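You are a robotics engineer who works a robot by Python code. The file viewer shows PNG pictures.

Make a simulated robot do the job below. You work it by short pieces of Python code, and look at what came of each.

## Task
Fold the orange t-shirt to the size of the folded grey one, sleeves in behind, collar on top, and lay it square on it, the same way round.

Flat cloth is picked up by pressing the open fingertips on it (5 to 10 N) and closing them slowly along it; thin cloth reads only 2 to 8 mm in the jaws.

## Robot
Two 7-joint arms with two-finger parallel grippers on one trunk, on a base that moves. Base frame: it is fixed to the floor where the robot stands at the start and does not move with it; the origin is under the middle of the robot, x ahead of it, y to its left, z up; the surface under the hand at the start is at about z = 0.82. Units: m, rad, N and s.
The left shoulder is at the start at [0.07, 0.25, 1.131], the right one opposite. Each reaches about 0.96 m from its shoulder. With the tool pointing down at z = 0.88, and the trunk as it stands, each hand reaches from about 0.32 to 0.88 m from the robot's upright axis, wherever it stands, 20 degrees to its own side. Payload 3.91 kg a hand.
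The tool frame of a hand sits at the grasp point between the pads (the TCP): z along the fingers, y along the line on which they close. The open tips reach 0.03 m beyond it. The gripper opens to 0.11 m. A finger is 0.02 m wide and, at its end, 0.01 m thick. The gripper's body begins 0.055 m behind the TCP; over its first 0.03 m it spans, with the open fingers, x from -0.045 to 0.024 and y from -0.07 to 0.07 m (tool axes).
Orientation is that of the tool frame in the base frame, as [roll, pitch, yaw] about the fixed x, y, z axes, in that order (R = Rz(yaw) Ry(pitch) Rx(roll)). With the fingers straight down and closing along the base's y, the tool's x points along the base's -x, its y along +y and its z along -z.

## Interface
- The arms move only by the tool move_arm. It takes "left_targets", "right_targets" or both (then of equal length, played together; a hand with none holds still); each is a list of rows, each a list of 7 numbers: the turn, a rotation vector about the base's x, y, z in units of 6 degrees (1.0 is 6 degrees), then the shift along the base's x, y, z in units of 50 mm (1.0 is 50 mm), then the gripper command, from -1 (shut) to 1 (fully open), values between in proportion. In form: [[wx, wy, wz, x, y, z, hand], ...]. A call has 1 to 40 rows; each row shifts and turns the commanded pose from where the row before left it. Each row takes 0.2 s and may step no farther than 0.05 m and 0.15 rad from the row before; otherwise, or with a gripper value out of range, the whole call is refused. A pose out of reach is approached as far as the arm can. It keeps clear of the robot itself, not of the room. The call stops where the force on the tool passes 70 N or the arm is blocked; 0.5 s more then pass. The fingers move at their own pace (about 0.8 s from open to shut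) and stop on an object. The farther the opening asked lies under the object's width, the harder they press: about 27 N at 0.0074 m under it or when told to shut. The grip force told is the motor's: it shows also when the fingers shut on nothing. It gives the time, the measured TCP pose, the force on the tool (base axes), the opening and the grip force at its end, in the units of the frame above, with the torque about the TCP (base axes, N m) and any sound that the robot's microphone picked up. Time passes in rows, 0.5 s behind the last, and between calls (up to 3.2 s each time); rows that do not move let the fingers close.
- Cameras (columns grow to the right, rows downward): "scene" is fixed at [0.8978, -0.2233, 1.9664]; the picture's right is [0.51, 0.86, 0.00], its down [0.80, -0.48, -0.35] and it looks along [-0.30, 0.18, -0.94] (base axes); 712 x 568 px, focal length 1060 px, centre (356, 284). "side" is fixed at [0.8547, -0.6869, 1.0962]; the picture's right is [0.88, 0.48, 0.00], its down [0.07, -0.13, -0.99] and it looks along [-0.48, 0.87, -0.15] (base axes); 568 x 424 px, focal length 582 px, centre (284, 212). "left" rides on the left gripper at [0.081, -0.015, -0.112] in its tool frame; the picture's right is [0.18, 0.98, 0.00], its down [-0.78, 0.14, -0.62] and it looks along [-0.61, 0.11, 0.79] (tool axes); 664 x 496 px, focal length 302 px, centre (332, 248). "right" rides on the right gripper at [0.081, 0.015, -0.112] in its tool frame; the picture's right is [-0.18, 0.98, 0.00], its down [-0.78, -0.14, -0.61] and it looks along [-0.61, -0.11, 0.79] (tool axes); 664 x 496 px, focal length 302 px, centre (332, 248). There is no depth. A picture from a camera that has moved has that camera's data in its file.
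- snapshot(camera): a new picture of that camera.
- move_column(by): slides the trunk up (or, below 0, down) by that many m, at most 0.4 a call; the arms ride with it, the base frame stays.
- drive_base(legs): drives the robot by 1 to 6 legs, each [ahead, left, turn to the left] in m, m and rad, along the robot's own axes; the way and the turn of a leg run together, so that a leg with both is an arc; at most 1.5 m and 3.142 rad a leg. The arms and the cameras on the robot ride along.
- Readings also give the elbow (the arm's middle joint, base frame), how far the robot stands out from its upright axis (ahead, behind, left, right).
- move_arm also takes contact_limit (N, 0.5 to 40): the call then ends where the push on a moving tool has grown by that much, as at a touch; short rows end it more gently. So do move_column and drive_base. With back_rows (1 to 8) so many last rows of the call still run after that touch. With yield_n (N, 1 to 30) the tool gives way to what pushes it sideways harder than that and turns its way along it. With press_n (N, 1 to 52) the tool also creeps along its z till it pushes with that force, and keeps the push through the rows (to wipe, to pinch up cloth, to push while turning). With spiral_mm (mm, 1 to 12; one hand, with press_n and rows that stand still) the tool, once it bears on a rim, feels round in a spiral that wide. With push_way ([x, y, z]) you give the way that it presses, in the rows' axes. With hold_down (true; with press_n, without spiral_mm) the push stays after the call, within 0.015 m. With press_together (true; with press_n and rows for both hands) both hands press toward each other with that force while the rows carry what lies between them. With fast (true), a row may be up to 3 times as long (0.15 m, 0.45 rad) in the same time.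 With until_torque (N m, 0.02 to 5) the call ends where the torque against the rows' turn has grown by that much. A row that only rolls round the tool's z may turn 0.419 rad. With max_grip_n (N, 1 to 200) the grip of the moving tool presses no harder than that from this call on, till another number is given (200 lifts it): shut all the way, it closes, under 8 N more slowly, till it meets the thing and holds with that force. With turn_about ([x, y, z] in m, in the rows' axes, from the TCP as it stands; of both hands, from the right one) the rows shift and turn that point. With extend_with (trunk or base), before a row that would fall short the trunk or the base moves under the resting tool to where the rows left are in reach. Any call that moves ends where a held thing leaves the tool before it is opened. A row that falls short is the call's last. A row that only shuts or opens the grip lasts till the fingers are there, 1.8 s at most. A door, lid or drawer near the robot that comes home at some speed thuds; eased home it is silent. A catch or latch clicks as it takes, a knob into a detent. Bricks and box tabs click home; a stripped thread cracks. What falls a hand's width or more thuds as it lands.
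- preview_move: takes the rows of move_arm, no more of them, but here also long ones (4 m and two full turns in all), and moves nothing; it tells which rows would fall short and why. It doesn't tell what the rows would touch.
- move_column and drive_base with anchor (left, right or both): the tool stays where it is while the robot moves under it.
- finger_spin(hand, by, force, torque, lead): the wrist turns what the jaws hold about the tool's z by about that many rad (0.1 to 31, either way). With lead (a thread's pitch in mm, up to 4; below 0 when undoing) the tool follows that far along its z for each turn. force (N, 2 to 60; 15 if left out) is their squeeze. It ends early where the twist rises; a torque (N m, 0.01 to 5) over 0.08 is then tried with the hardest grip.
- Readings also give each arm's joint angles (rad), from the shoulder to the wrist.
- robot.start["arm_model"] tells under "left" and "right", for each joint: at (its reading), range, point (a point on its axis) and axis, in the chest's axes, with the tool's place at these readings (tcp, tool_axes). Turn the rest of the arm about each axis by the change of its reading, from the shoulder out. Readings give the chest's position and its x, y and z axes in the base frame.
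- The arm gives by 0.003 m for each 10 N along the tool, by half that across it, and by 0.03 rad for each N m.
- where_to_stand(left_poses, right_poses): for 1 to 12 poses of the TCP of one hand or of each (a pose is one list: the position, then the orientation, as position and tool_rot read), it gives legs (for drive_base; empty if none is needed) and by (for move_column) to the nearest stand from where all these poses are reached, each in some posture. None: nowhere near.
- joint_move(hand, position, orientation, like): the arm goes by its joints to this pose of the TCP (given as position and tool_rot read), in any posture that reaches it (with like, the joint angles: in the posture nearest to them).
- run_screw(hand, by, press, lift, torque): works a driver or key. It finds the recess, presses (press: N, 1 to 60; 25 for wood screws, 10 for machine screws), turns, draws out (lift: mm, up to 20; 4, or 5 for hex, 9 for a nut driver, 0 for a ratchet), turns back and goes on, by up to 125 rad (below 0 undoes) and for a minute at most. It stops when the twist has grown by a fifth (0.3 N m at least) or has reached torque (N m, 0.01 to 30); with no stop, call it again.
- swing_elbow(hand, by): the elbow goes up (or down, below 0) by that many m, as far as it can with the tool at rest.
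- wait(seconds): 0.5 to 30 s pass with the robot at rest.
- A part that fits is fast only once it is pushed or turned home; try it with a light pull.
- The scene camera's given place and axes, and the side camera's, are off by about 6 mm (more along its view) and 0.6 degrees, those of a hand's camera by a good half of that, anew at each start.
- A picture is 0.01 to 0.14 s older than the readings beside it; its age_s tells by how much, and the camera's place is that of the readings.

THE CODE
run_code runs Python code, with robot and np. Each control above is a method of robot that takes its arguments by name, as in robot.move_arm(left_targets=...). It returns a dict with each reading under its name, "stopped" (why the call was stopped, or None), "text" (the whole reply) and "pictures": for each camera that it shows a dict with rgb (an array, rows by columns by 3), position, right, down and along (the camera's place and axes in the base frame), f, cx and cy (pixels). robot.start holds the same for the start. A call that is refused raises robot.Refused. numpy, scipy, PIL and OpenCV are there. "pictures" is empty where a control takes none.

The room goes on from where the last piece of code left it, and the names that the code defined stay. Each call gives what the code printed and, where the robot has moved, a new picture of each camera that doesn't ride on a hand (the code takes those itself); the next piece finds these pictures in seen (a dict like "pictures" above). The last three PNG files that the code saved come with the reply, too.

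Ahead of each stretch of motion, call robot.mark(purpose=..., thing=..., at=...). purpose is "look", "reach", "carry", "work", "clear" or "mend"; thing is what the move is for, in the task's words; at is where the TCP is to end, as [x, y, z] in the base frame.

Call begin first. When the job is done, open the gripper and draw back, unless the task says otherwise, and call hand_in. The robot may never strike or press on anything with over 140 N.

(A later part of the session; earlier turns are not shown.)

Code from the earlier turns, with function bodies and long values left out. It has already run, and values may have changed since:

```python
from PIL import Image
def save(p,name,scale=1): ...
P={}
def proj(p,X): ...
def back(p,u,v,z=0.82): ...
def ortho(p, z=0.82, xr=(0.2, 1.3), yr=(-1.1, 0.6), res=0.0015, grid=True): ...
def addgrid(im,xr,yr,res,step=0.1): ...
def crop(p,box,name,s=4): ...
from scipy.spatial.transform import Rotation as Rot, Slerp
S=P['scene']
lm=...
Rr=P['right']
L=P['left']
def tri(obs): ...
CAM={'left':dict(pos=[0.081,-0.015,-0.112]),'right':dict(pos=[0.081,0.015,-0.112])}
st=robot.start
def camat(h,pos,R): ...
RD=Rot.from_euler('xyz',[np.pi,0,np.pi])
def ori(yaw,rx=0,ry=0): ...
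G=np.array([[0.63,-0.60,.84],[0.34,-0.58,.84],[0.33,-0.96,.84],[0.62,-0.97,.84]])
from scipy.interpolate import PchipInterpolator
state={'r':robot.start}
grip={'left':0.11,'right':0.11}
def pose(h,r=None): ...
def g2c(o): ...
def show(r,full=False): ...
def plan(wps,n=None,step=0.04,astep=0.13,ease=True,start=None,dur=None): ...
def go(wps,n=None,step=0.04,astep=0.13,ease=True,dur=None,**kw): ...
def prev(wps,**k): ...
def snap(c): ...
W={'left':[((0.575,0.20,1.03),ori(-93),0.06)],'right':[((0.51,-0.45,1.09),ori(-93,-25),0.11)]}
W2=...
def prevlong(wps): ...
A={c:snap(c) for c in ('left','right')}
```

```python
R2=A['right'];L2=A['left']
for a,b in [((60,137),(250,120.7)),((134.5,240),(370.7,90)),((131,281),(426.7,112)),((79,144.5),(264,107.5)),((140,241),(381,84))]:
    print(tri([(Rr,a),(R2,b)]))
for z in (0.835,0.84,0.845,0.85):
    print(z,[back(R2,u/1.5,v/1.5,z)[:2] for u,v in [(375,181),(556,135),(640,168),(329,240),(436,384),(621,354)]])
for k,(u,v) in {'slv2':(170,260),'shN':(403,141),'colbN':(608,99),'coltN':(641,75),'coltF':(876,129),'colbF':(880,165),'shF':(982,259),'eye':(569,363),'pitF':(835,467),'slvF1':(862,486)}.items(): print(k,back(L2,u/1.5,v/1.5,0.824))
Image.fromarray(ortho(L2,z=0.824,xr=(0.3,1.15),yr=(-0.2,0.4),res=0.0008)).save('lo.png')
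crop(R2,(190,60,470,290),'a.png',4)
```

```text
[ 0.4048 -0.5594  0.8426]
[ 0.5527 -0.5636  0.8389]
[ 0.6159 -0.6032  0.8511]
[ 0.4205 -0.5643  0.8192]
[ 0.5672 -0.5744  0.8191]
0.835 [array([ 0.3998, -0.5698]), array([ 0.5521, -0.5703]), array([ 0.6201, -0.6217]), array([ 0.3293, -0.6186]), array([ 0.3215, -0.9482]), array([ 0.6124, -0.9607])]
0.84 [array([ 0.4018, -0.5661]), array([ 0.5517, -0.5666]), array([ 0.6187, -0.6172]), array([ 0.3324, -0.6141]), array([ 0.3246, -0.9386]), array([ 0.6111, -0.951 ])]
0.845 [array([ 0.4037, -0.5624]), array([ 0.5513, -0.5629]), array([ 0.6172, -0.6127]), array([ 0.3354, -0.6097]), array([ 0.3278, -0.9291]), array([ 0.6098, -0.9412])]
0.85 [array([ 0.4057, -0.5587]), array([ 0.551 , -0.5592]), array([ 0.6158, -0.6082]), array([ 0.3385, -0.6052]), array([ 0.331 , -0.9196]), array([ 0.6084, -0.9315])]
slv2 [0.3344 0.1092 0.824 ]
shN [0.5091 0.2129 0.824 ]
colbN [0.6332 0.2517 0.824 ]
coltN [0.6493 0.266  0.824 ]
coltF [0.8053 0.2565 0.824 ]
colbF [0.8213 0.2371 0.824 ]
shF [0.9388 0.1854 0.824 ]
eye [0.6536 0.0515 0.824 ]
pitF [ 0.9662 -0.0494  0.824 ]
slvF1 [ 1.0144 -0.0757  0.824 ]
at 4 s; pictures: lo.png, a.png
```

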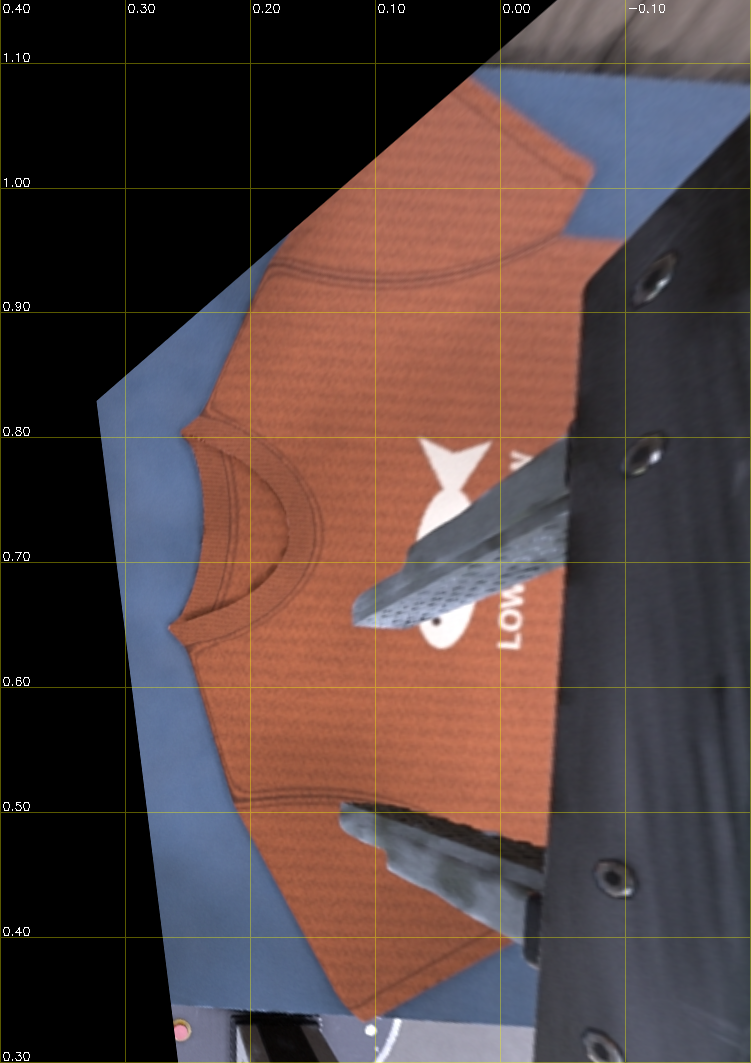

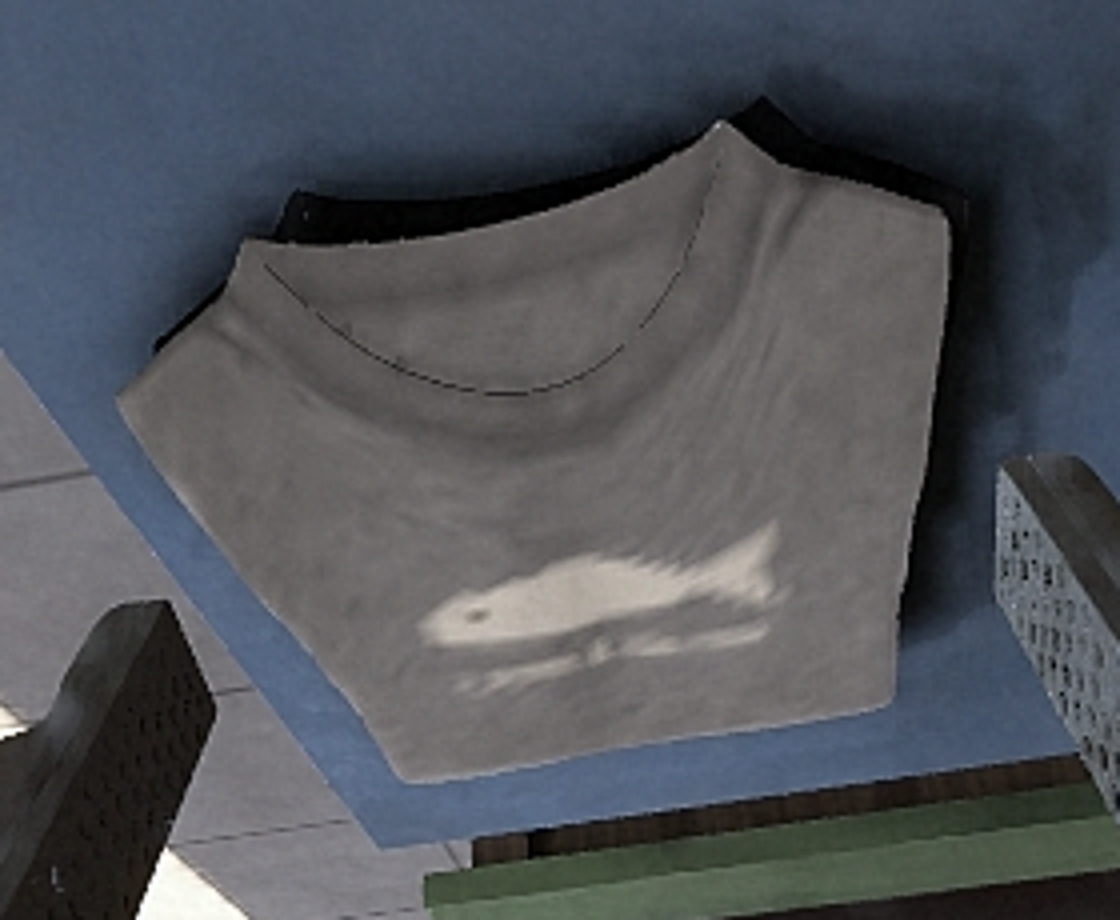

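```python
robot.mark(purpose='reach',thing='orange t-shirt, near fold line at shoulder and hem',at=[0.582,0.205,0.865])
go({'left':[((0.580,0.204,0.92),ori(-93),0.06),((0.582,0.205,0.866),ori(-93),0.06)],'right':[((0.543,-0.408,0.92),ori(-93),0.06),((0.547,-0.405,0.866),ori(-93),0.06)]})
A={c:snap(c) for c in ('left','right')}
save(A['left'],'l.png',1.5);save(A['right'],'r.png',1.5)
```

```text
stopped: None t 6.4
left [0.5807, 0.205, 0.8662] [-3.138  0.002  1.516] F [-0.1, 0.3, 0.2] open 0.061 gf 0.0 elbow [0.3692, 0.5119, 1.082]
right [0.5467, -0.4048, 0.866] [3.137 0.002 1.522] F [0.0, -0.3, 0.2] open 0.06 gf 0.0 elbow [0.2481, -0.608, 1.158]
at 6 s; pictures: scene, side, l.png, r.png
```

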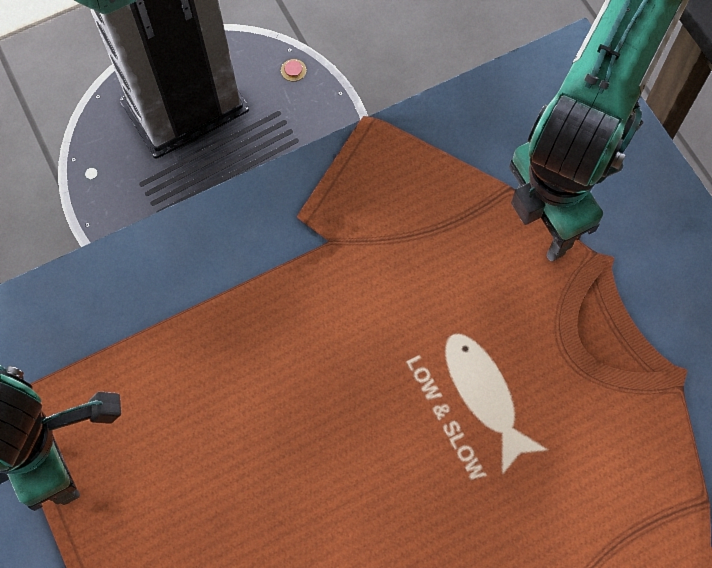

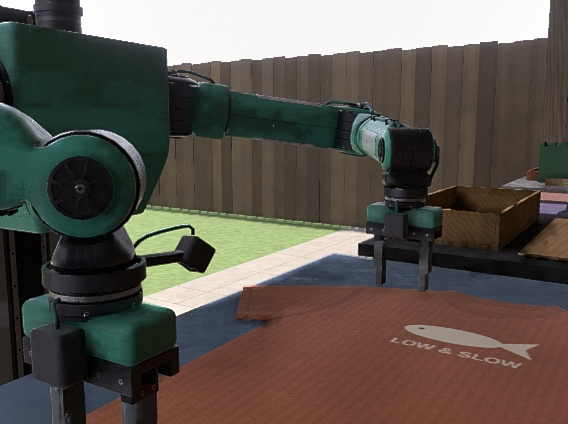

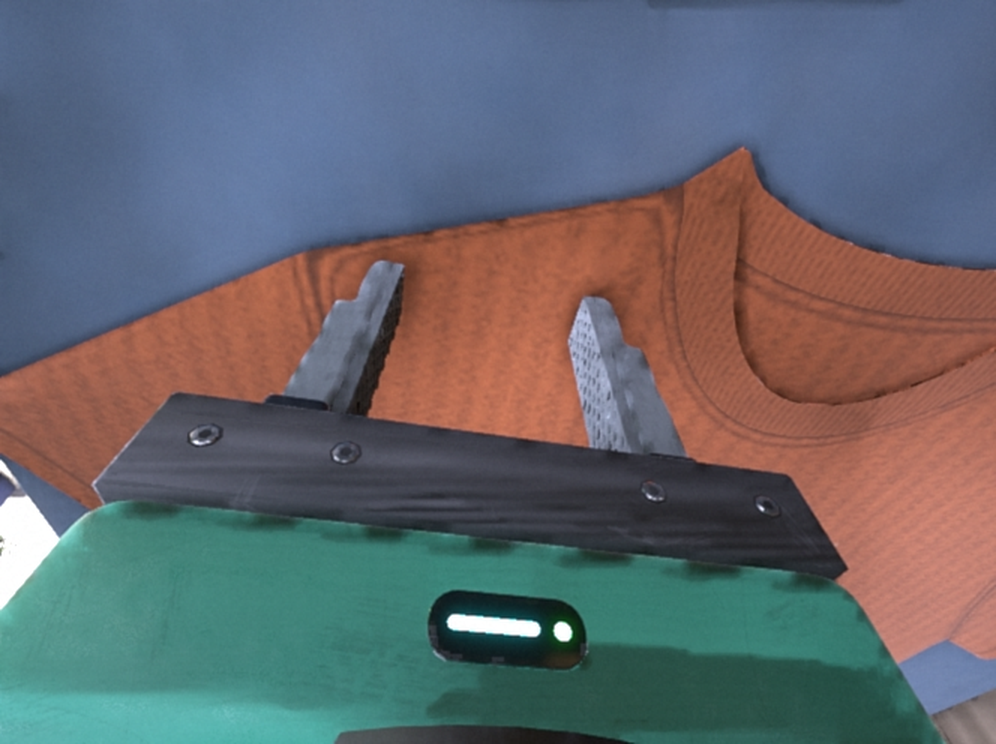

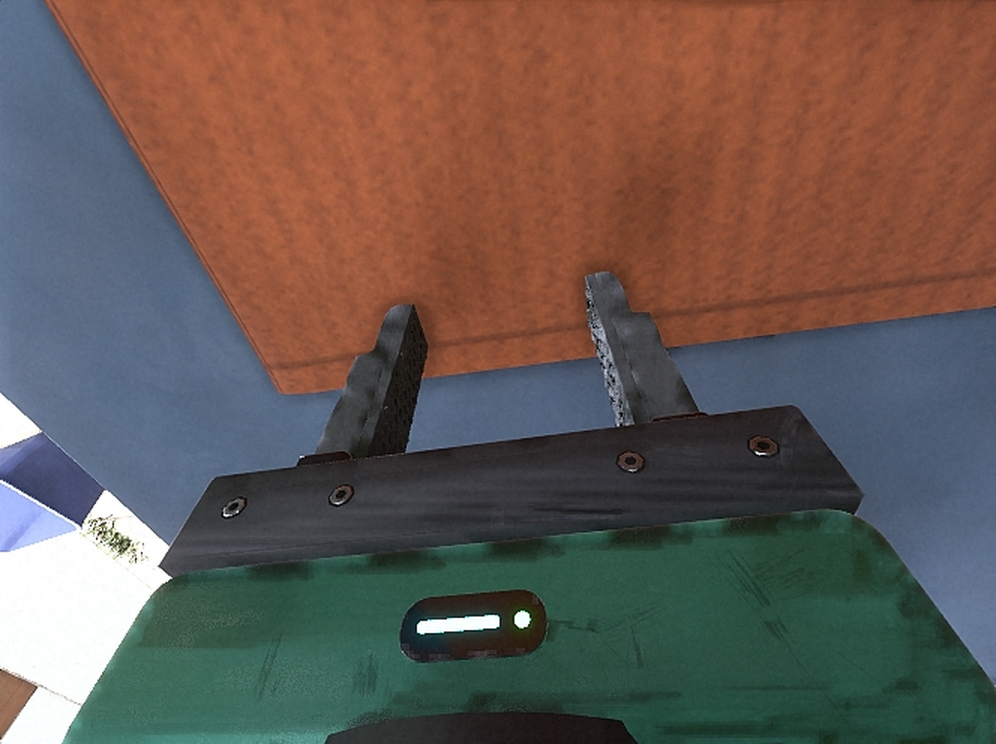

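```python
for k,(u,v) in {'hemN':(281,394),'hem':(520,368),'hem3':(990,308),'side':(48,0)}.items(): print(k,back(A['right'],u/1.5,v/1.5,0.822))
for k,(u,v) in {'shN':(300,251),'colbN':(684,183),'coltN':(744,148)}.items(): print(k,back(A['left'],u/1.5,v/1.5,0.824))
def still(hs,gs,**kw):
    rows={h+'_targets':[[0,0,0,0,0,0,g2c(g)] for g in gs] for h in hs}
    r=robot.move_arm(**rows,**kw);state['r']=r
    for h in hs: grip[h]=gs[-1]
    show(r);return r
```

```text
hemN [ 0.4383 -0.4336  0.822 ]
hem [ 0.5467 -0.444   0.822 ]
hem3 [ 0.7341 -0.4576  0.822 ]
side [ 0.4492 -0.2943  0.822 ]
shN [0.5062 0.2127 0.824 ]
colbN [0.6343 0.2524 0.824 ]
coltN [0.6489 0.2648 0.824 ]
at 6 s; pictures: none, as the robot has not moved
```

```python
def pinch(tg,press=7,o=0.06,nwait=4,ncl=8):
    rows={}
    for h in tg:
        p,R=pose(h); d=(np.array(tg[h])-p)/0.05
        rr=[[0,0,0,*(d/2),g2c(o)]]*2+[[0,0,0,0,0,0,g2c(o)]]*nwait
        rr+=[[0,0,0,0,0,0,g2c(g)] for g in np.linspace(o,0.014,ncl+1)[1:]]+[[0,0,0,0,0,0,-1]]*3
        rows[h+'_targets']=[[float(x) for x in r] for r in rr]
    r=robot.move_arm(**rows,press_n=press);state['r']=r
    for h in tg: grip[h]=0.0
    show(r);return r
go({'left':[((0.582,0.204,0.857),ori(-93),0.06)],'right':[((0.547,-0.418,0.857),ori(-93),0.06)]},n=2,ease=False)
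r=still(['left','right'],[0.06]*5,press_n=7)
print(r['text'][:400])
```

```text
stopped: None t 7.4
left [0.5826, 0.204, 0.8573] [ 3.133 -0.004  1.527] F [0.3, -0.2, 0.9] open 0.058 gf 0.3 elbow [0.3701, 0.51, 1.078]
right [0.5466, -0.418, 0.857] [3.138 0.    1.513] F [-0.2, -0.1, 0.2] open 0.06 gf 0.0 elbow [0.2431, -0.6102, 1.154]
stopped: None t 8.6
left [0.5828, 0.2042, 0.8565] [ 3.132 -0.002  1.527] F [-0.2, 0.2, 7.6] open 0.0583 gf 0.5 elbow [0.3699, 0.509, 1.077]
right [0.5471, -0.4182, 0.8539] [ 3.141 -0.002  1.513] F [-0.7, -1.0, 7.6] open 0.06 gf 0.0 elbow [0.245, -0.609, 1.152]
clock: 8.6
left_position: [0.5828, 0.2042, 0.8565]
left_tool_rot: [3.132, -0.002, 1.527]
left_contact_force: [-0.2, 0.2, 7.6]
left_mean force: [0.17, 0.12, 5.38]
left_torque: [-0.03, 0.03, 0.0]
left_opening: 0.0583
left_grip_force: 0.5
left_joint angles: [1.393, 0.754, -1.545, 1.778, 1.412, -1.497, -0.588]
left_elbow: [0.3699, 0.509, 1.077]
right_position: [0.5471, -0.4182, 0.8539]
right_tool_rot:
at 9 s; pictures: scene, side
```

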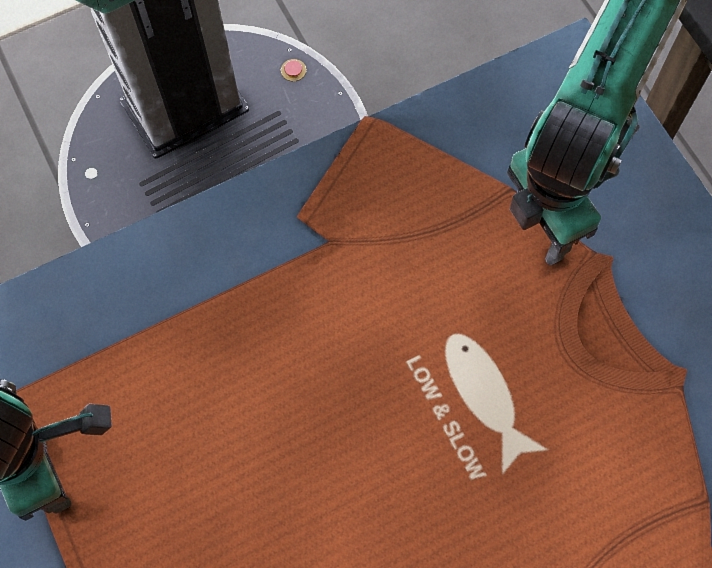

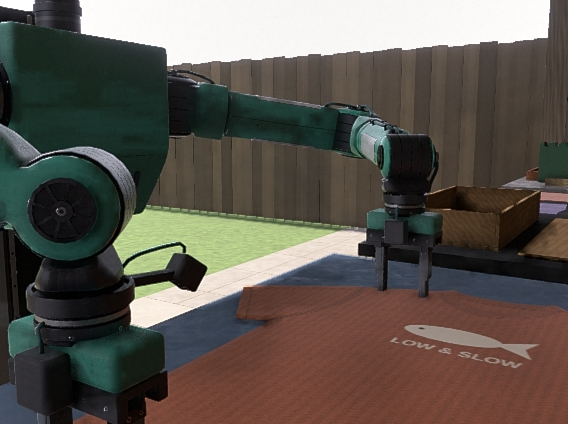

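```python
r=still(['left','right'],list(np.linspace(0.06,0.014,9))+[0,0,0],press_n=7)
A={c:snap(c) for c in ('left','right')}
save(A['left'],'l.png',1.5);save(A['right'],'r.png',1.5)
```

```text
stopped: None t 17.6
left [0.5829, 0.2043, 0.8567] [3.131 0.    1.527] F [1.3, -0.9, 7.4] open 0.0043 gf 26.6 elbow [0.3701, 0.51, 1.0759]
right [0.5475, -0.4177, 0.854] [ 3.141 -0.002  1.515] F [-0.6, 0.8, 6.1] open 0.005 gf 5.4 elbow [0.245, -0.6099, 1.1508]
at 18 s; pictures: scene, side, l.png, r.png
```

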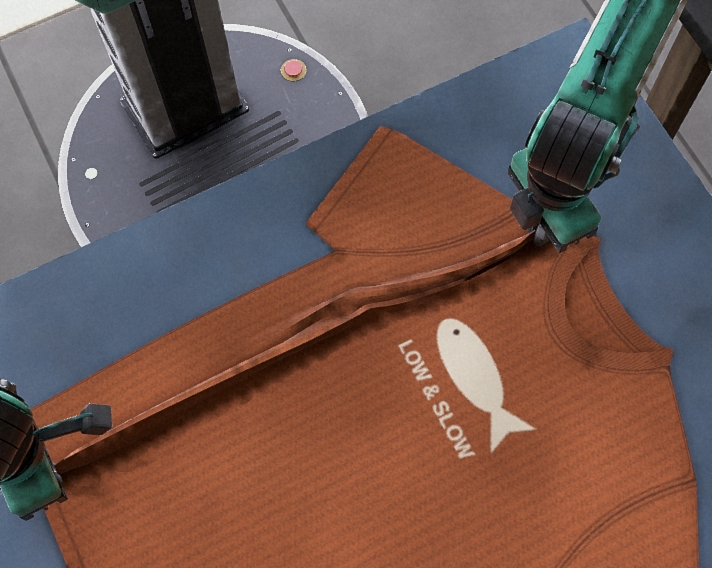

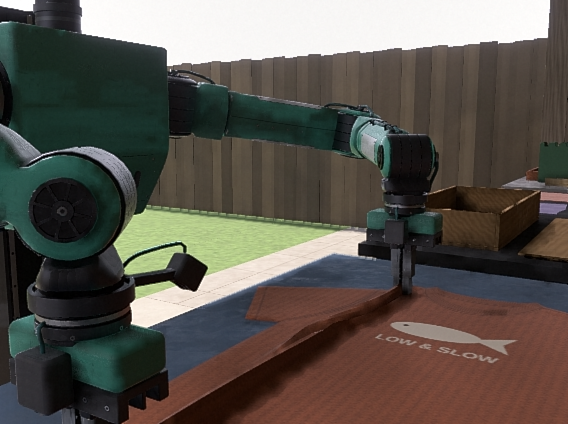

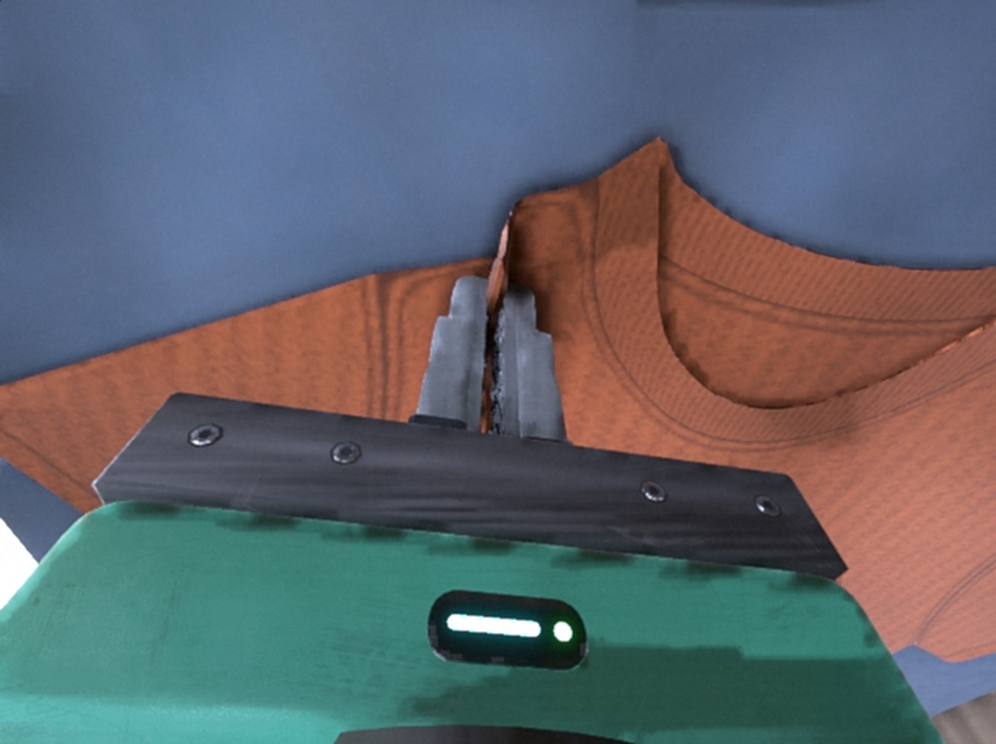

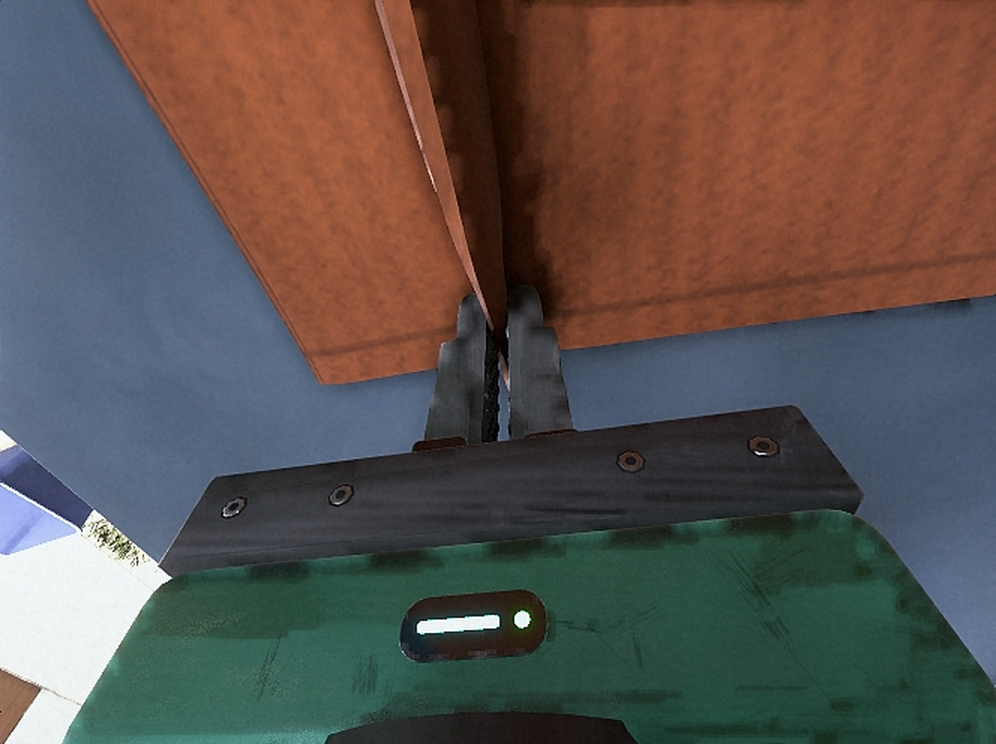

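```python
robot.mark(purpose='work',thing='orange t-shirt: fold the near side and sleeve in behind',at=[0.68,0.197,1.10])
AX=np.array([np.cos(np.radians(-3.2)),np.sin(np.radians(-3.2)),0]);AY=np.array([-AX[1],AX[0],0]);Z=np.array([0,0,1.])
pL=np.array([0.5829,0.2043,0.8565]);pR=np.array([0.5475,-0.4177,0.854])
def both(path,tilt=None,g=None,sp=0.0):
    Wd={'left':[],'right':[]}
    for i,(a,h) in enumerate(path):
        o=Rot.from_rotvec(AY*np.radians(tilt[i] if tilt else 0))*ori(-93)
        Wd['left'].append((pL+a*AX+h*Z+sp*AY,o,g[i] if g else None));Wd['right'].append((pR+a*AX+h*Z-sp*AY,o,g[i] if g else None))
    return Wd
go(both([(0.0,0.02),(0.04,0.13),(0.10,0.25)],sp=0.002),step=0.028)
A={c:snap(c) for c in ('left','right')}
save(A['left'],'l.png',1.5);save(A['right'],'r.png',1.5)
```

```text
stopped: None t 20.5
left [0.6826, 0.1997, 1.103] [-3.135  0.     1.515] F [-0.4, -0.7, -0.6] open 0.004 gf 26.8 elbow [0.415, 0.442, 1.199]
right [0.6466, -0.4255, 1.1006] [3.141 0.    1.515] F [0.3, 1.1, -0.4] open 0.005 gf 5.7 elbow [0.3008, -0.559, 1.236]
at 21 s; pictures: scene, side, l.png, r.png
```

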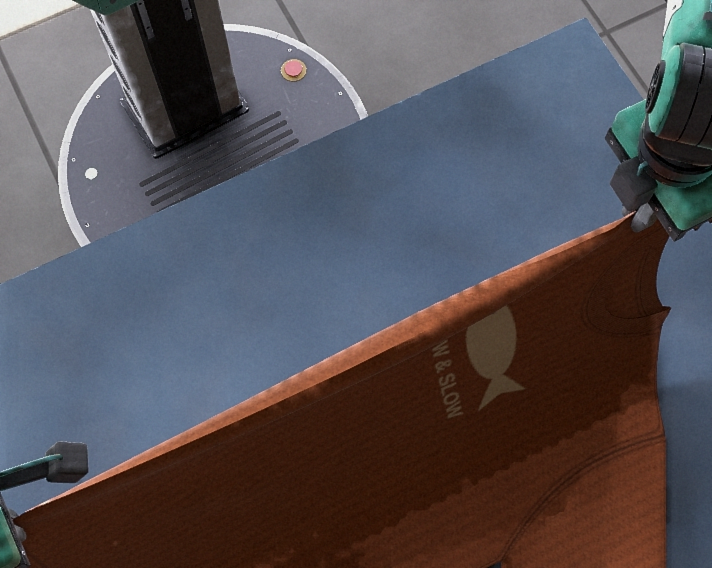

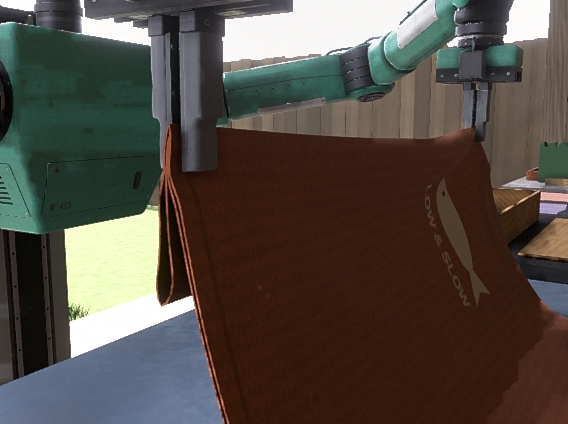

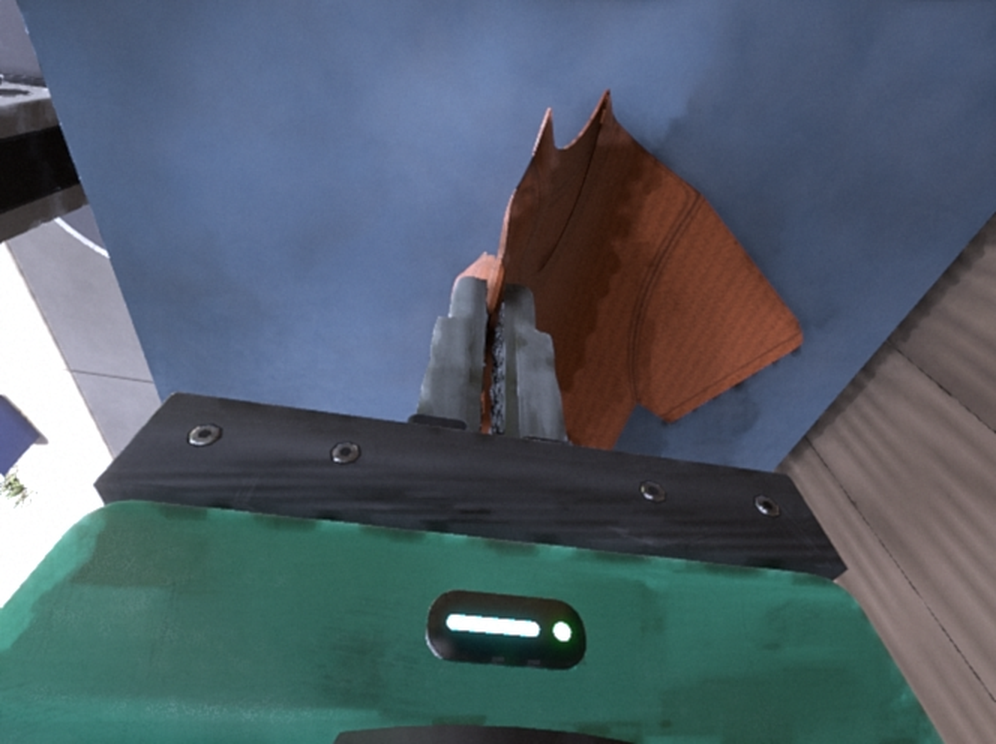

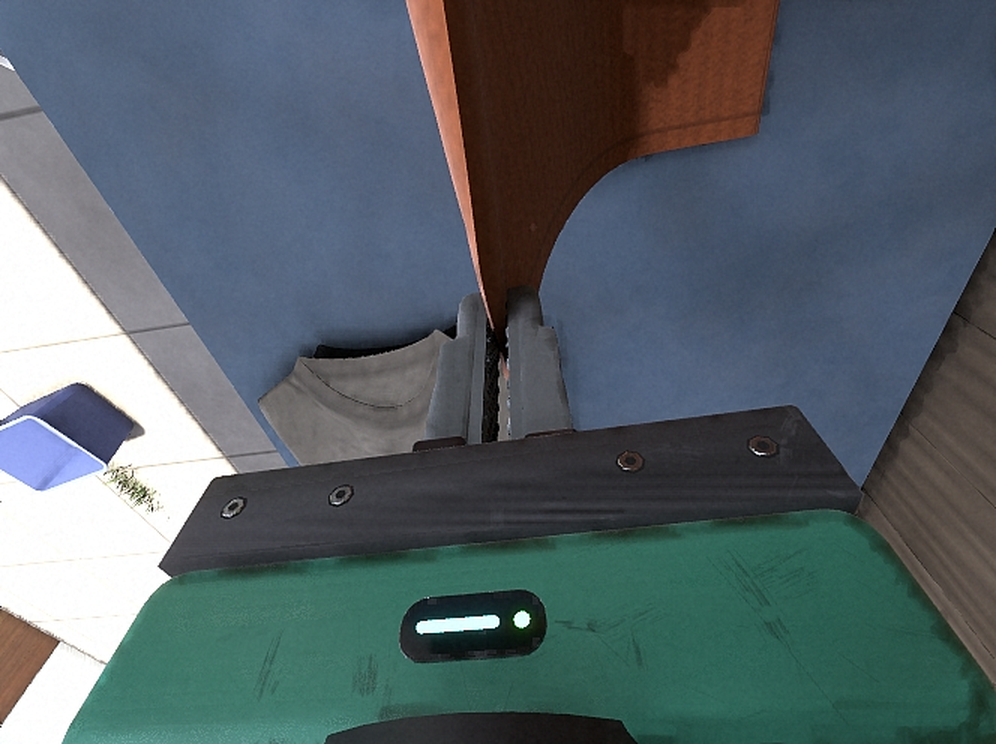

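```python
for tl,aend in ((45,-0.15),(45,-0.13),(35,-0.14)):
    Wd=both([(0.0,0.165),(-0.085,0.07),(aend,0.008)],tilt=[-tl*0.3,-tl*0.7,-tl],sp=0.002)
    for h in Wd:
        p,R,g=Wd[h][-1]; Wd[h].append((p-0.05*R.apply([0,0,1]),R,None))
    print(Wd['left'][-2][0],Wd['left'][-2][1].apply([0,0,1]))
    prev(Wd,step=0.028)
print(state['r']['text'])
```

```text
[0.4332 0.2147 0.8645] [ 0.706  -0.0395 -0.7071]
17 rows: left hand would fall short: row 14, 15, 16, 17 (row 14: joint 4 at its end (1 is at the shoulder); short by 0.014 m and 0.035 rad; the last pose is in reach with the trunk moved by 0.15 m; with extend_with the robot looks for a place from which the rows are in reach)
right hand would fall short: row 15, 16, 17 (row 15: joint 4 at its end (1 is at the shoulder); short by 0.015 m and 0.017 rad; the last pose is in reach with the trunk moved by 0.1 m; with extend_with the robot looks for a place from which the rows are in reach)
[0.4532 0.2136 0.8645] [ 0.706  -0.0395 -0.7071]
16 rows: left hand would fall short: row 14, 15, 16 (row 14: joint 4 at its end (1 is at the shoulder); short by 0.012 m and 0.017 rad; the last pose is in reach with the trunk moved by 0.1 m; with extend_with the robot looks for a place from which the rows are in reach)
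right hand would fall short: row 15, 16 (row 15: joint 4 at its end (1 is at the shoulder); short by 0.019 m and 0.0 rad; the last pose is in reach with the trunk moved by 0.1 m; with extend_with the robot looks for a place from which the rows are in reach)
[0.4432 0.2141 0.8645] [ 0.5727 -0.032  -0.8192]
16 rows: left hand would fall short: row 14, 15, 16 (row 14: joint 4 at its end (1 is at the shoulder); short by 0.005 m and 0.0 rad; the last pose is in reach with the trunk moved by 0.1 m; with extend_with the robot looks for a place from which the rows are in reach)
right hand would fall short: row 15, 16 (row 15: joint 4 at its end (1 is at the shoulder); short by 0.013 m and 0.0 rad; the last pose is in reach with the trunk moved by 0.05 m; with extend_with the robot looks for a place from which the rows are in reach)
clock: 20.5
left_position: [0.6826, 0.1997, 1.103]
left_tool_rot: [-3.135, 0.0, 1.515]
left_contact_force: [-0.4, -0.7, -0.6]
left_torque: [-0.08, -0.05, 0.0]
left_opening: 0.004
left_grip_force: 26.8
left_joint angles: [1.761, 0.55, -1.438, 1.321, 1.676, -1.836, -0.827]
left_elbow: [0.415, 0.442, 1.199]
right_position: [0.6466, -0.4255, 1.1006]
right_tool_rot: [3.141, 0.0, 1.515]
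right_contact_force: [0.3, 1.1, -0.4]
right_torque: [0.01, 0.02, 0.0]
right_opening: 0.005
right_grip_force: 5.7
right_joint angles: [2.023, 0.932, -1.841, 1.381, -1.332, 1.714, -1.084]
right_elbow: [0.3008, -0.559, 1.236]
left joints allow a turn about the tool's z of: [2.094, -3.84]
right joints allow a turn about the tool's z of: [4.189, -1.92]
trunk travel left (down, up): [-0.566, 0.374]
robot x, y, heading: [0.0011, 0.0008, -0.004]
stands out: [0.74, 0.29, 0.52, 0.64]
chest position: [0.005, -0.001, 1.1287]
chest axes: [[1.0, 0.0, -0.0045], [0.0, 1.0, 0.0008], [0.0045, -0.0008, 1.0]]
at 22 s; pictures: scene, side
```

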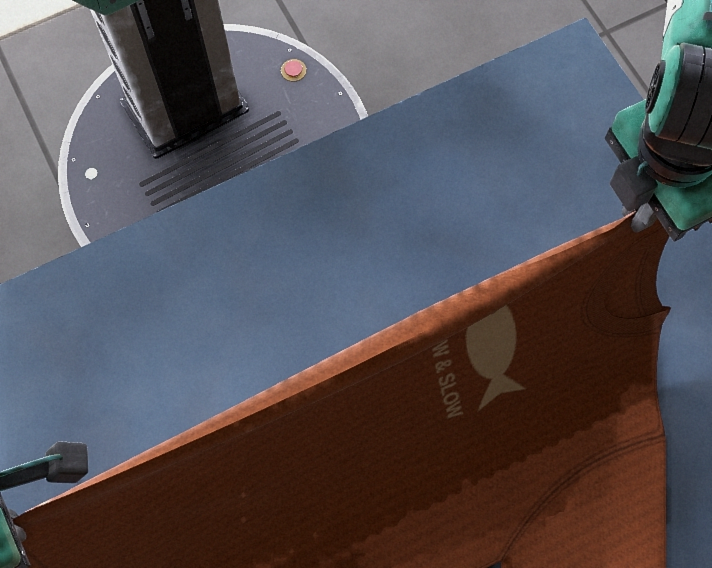

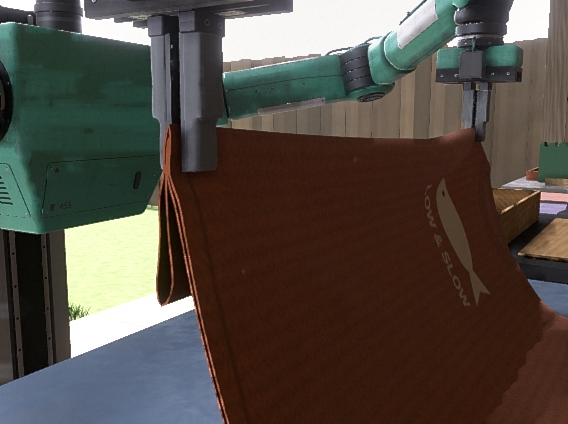

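```python
for tl,aend in ((30,-0.13),(30,-0.115),(25,-0.13),(35,-0.11)):
    Wd=both([(0.0,0.16),(-0.08,0.07),(aend,0.006)],tilt=[-tl*0.3,-tl*0.7,-tl],sp=0.002)
    for h in Wd:
        p,R,g=Wd[h][-1]; Wd[h].append((p-0.022*AX+0.02*Z,R,None));Wd[h].append((p-0.02*AX+0.06*Z,Rot.from_rotvec(AY*np.radians(-tl+10))*ori(-93),None))
    print(tl,aend)
    prev(Wd,step=0.028)
```

```text
30 -0.13
17 rows: every row is in reach
30 -0.115
17 rows: every row is in reach
25 -0.13
17 rows: every row is in reach
35 -0.11
17 rows: every row is in reach
at 22 s; pictures: scene, side
```

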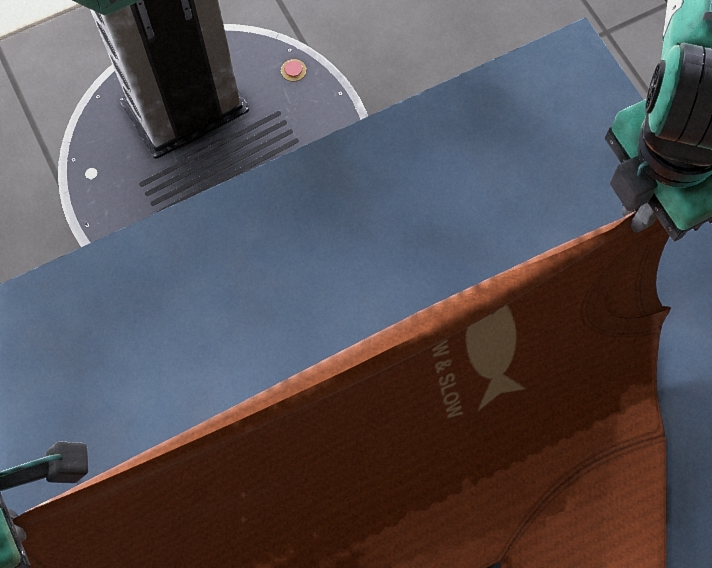

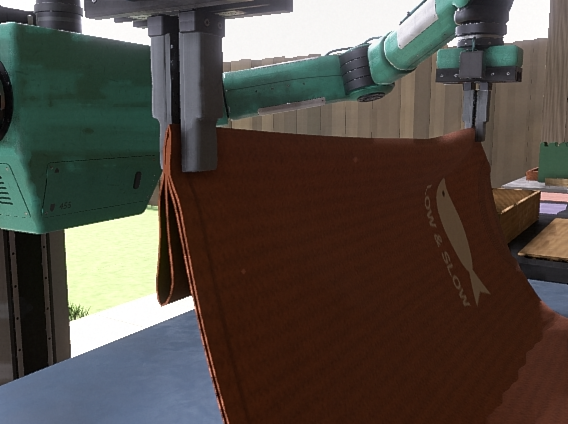

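```python
robot.mark(purpose='work',thing='orange t-shirt: fold the near side and sleeve in behind',at=[0.448,0.214,0.863])
Wd=both([(0.085,0.222),(0.005,0.135),(-0.075,0.055),(-0.135,0.007)],tilt=[-4,-17,-28,-30],sp=0.002)
go(Wd,step=0.02)
A={c:snap(c) for c in ('left','right')}
save(A['left'],'l.png',1.5);save(A['right'],'r.png',1.5)
```

```text
stopped: None t 26.6
left [0.4482, 0.2141, 0.8637] [ 2.621 -0.002  1.52 ] F [0.2, -0.7, -0.4] open 0.004 gf 26.8 elbow [0.2861, 0.582, 1.0721]
right [0.4129, -0.4127, 0.8613] [2.621 0.002 1.524] F [0.4, 0.0, -0.5] open 0.005 gf 4.9 elbow [0.052, -0.65, 1.121]
at 27 s; pictures: scene, side, l.png, r.png
```

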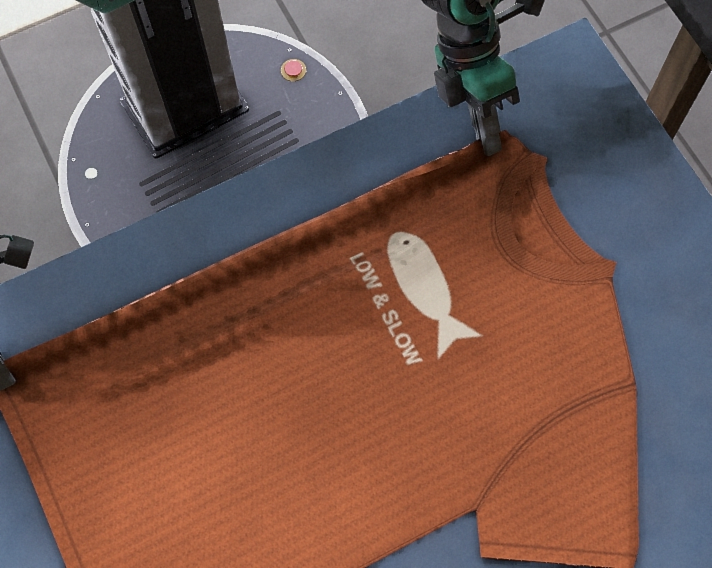

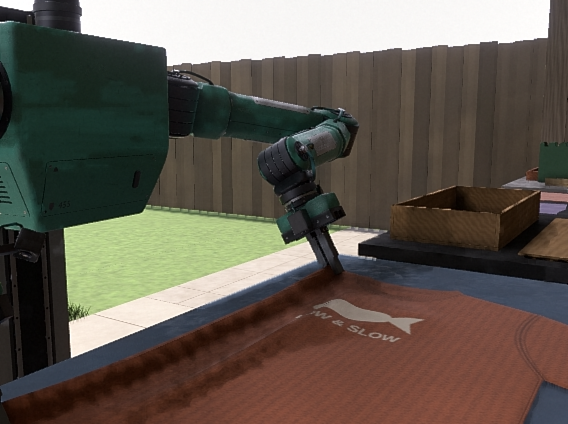

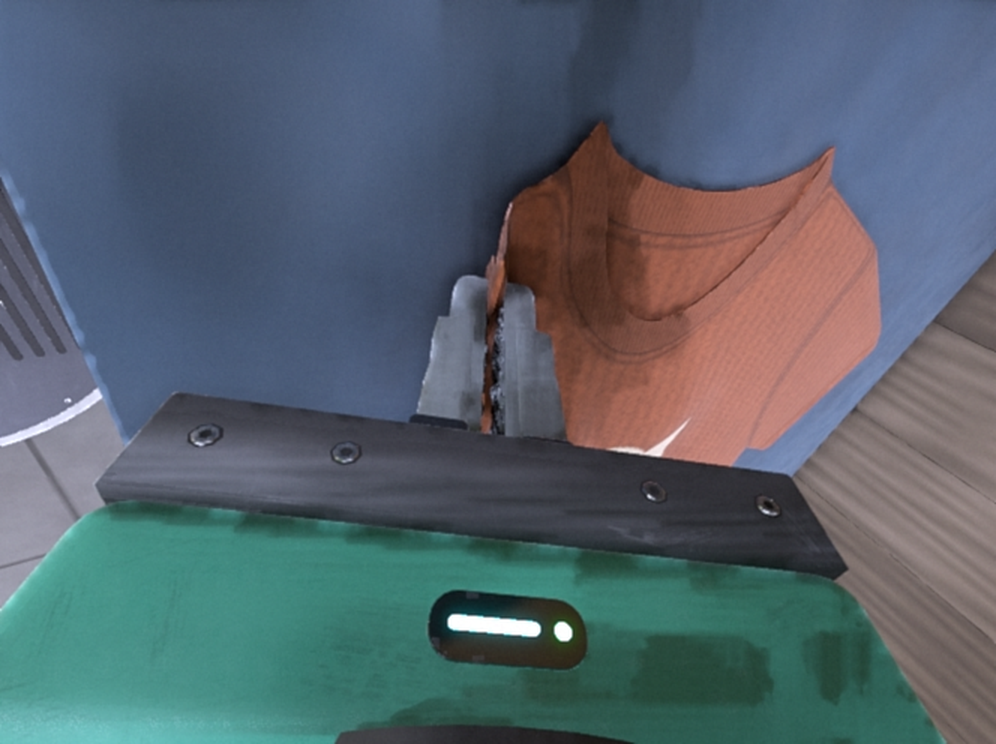

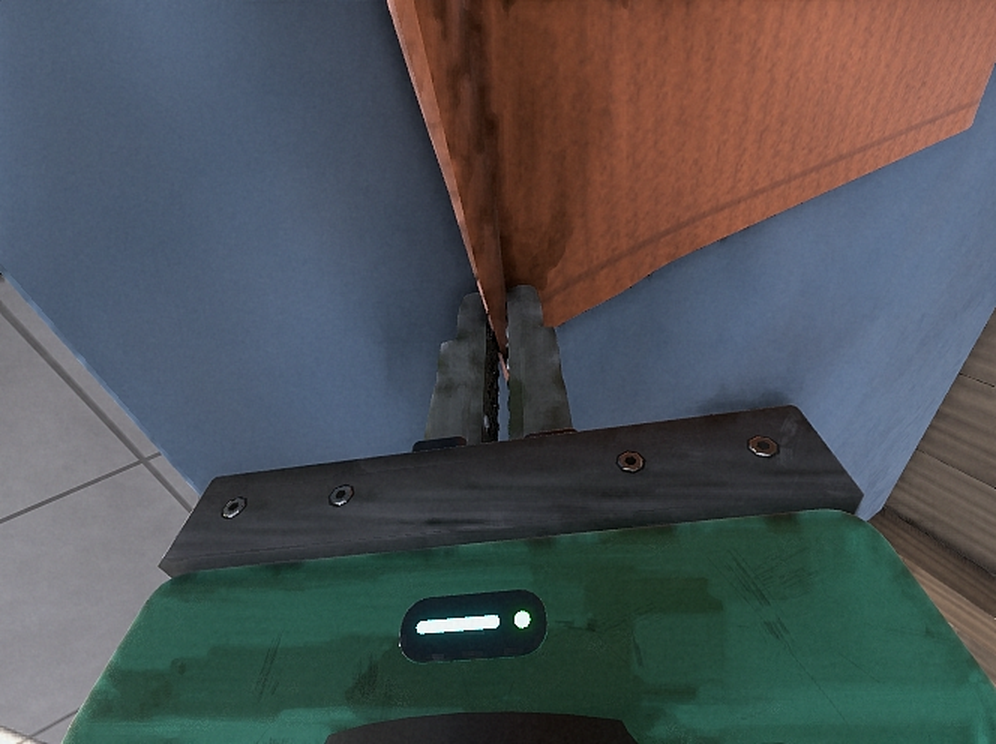

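```python
robot.mark(purpose='clear',thing='orange t-shirt, near fold',at=[0.47,0.213,0.95])
still(['left','right'],[0.02,0.02])
Wd=both([(-0.15,0.014),(-0.158,0.035),(-0.12,0.10)],tilt=[-30,-28,-12],g=[0.024,0.03,0.05],sp=0.002)
go(Wd,dur=[2,1.5,3],n=8)
A={c:snap(c) for c in ('left','right','scene')}
Image.fromarray(ortho(A['scene'],z=0.826,xr=(0.3,1.05),yr=(-0.55,0.35),res=0.0009)).save('so.png')
```

```text
stopped: None t 27.5
left [0.4484, 0.2142, 0.8634] [2.618 0.    1.52 ] F [-0.1, 0.0, 0.0] open 0.02 gf 0.1 elbow [0.2861, 0.582, 1.0721]
right [0.4128, -0.4127, 0.8616] [2.623 0.    1.522] F [0.3, -0.6, -0.3] open 0.02 gf 0.1 elbow [0.052, -0.65, 1.121]
stopped: None t 29.9
left [0.4626, 0.2132, 0.9565] [2.934 0.002 1.517] F [0.2, -0.1, 0.2] open 0.051 gf 0.0 elbow [0.311, 0.5701, 1.1281]
right [0.427, -0.4122, 0.9535] [2.927 0.002 1.518] F [-0.1, -0.4, -0.4] open 0.05 gf 0.0 elbow [0.101, -0.649, 1.134]
at 30 s; pictures: scene, side, so.png
```

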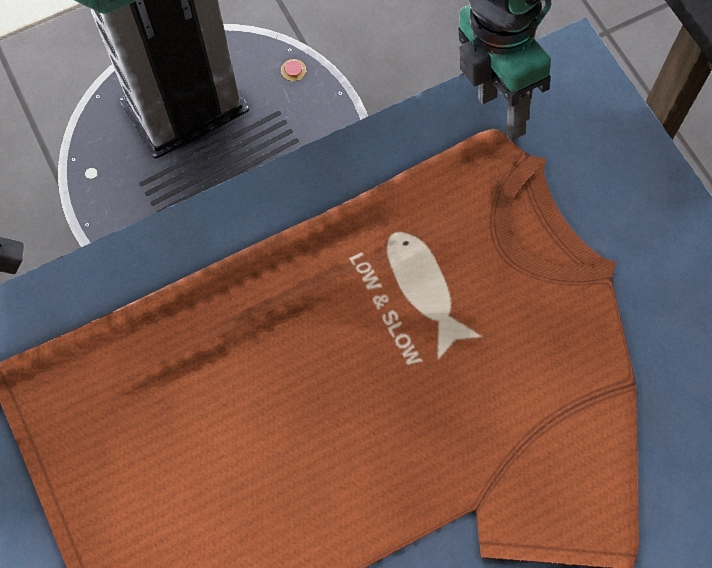

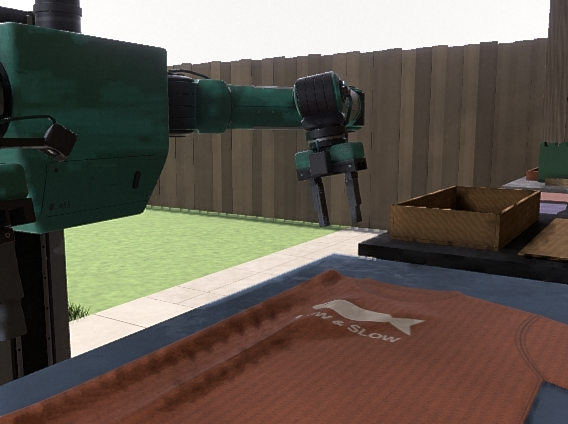

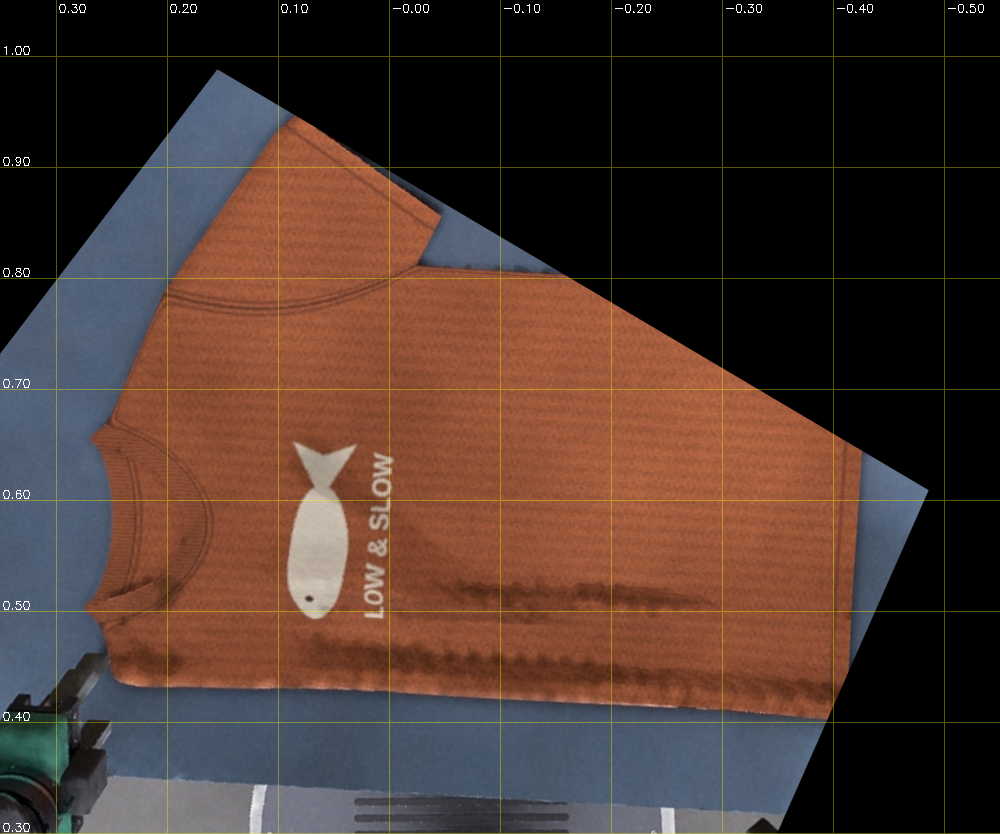

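```python
save(A['left'],'l.png',1.5);save(A['right'],'r.png',1.5)
crop(seen['side'],(0,230,568,424),'b.png',2.4)
```

```text
at 30 s; pictures: l.png, r.png, b.png
```

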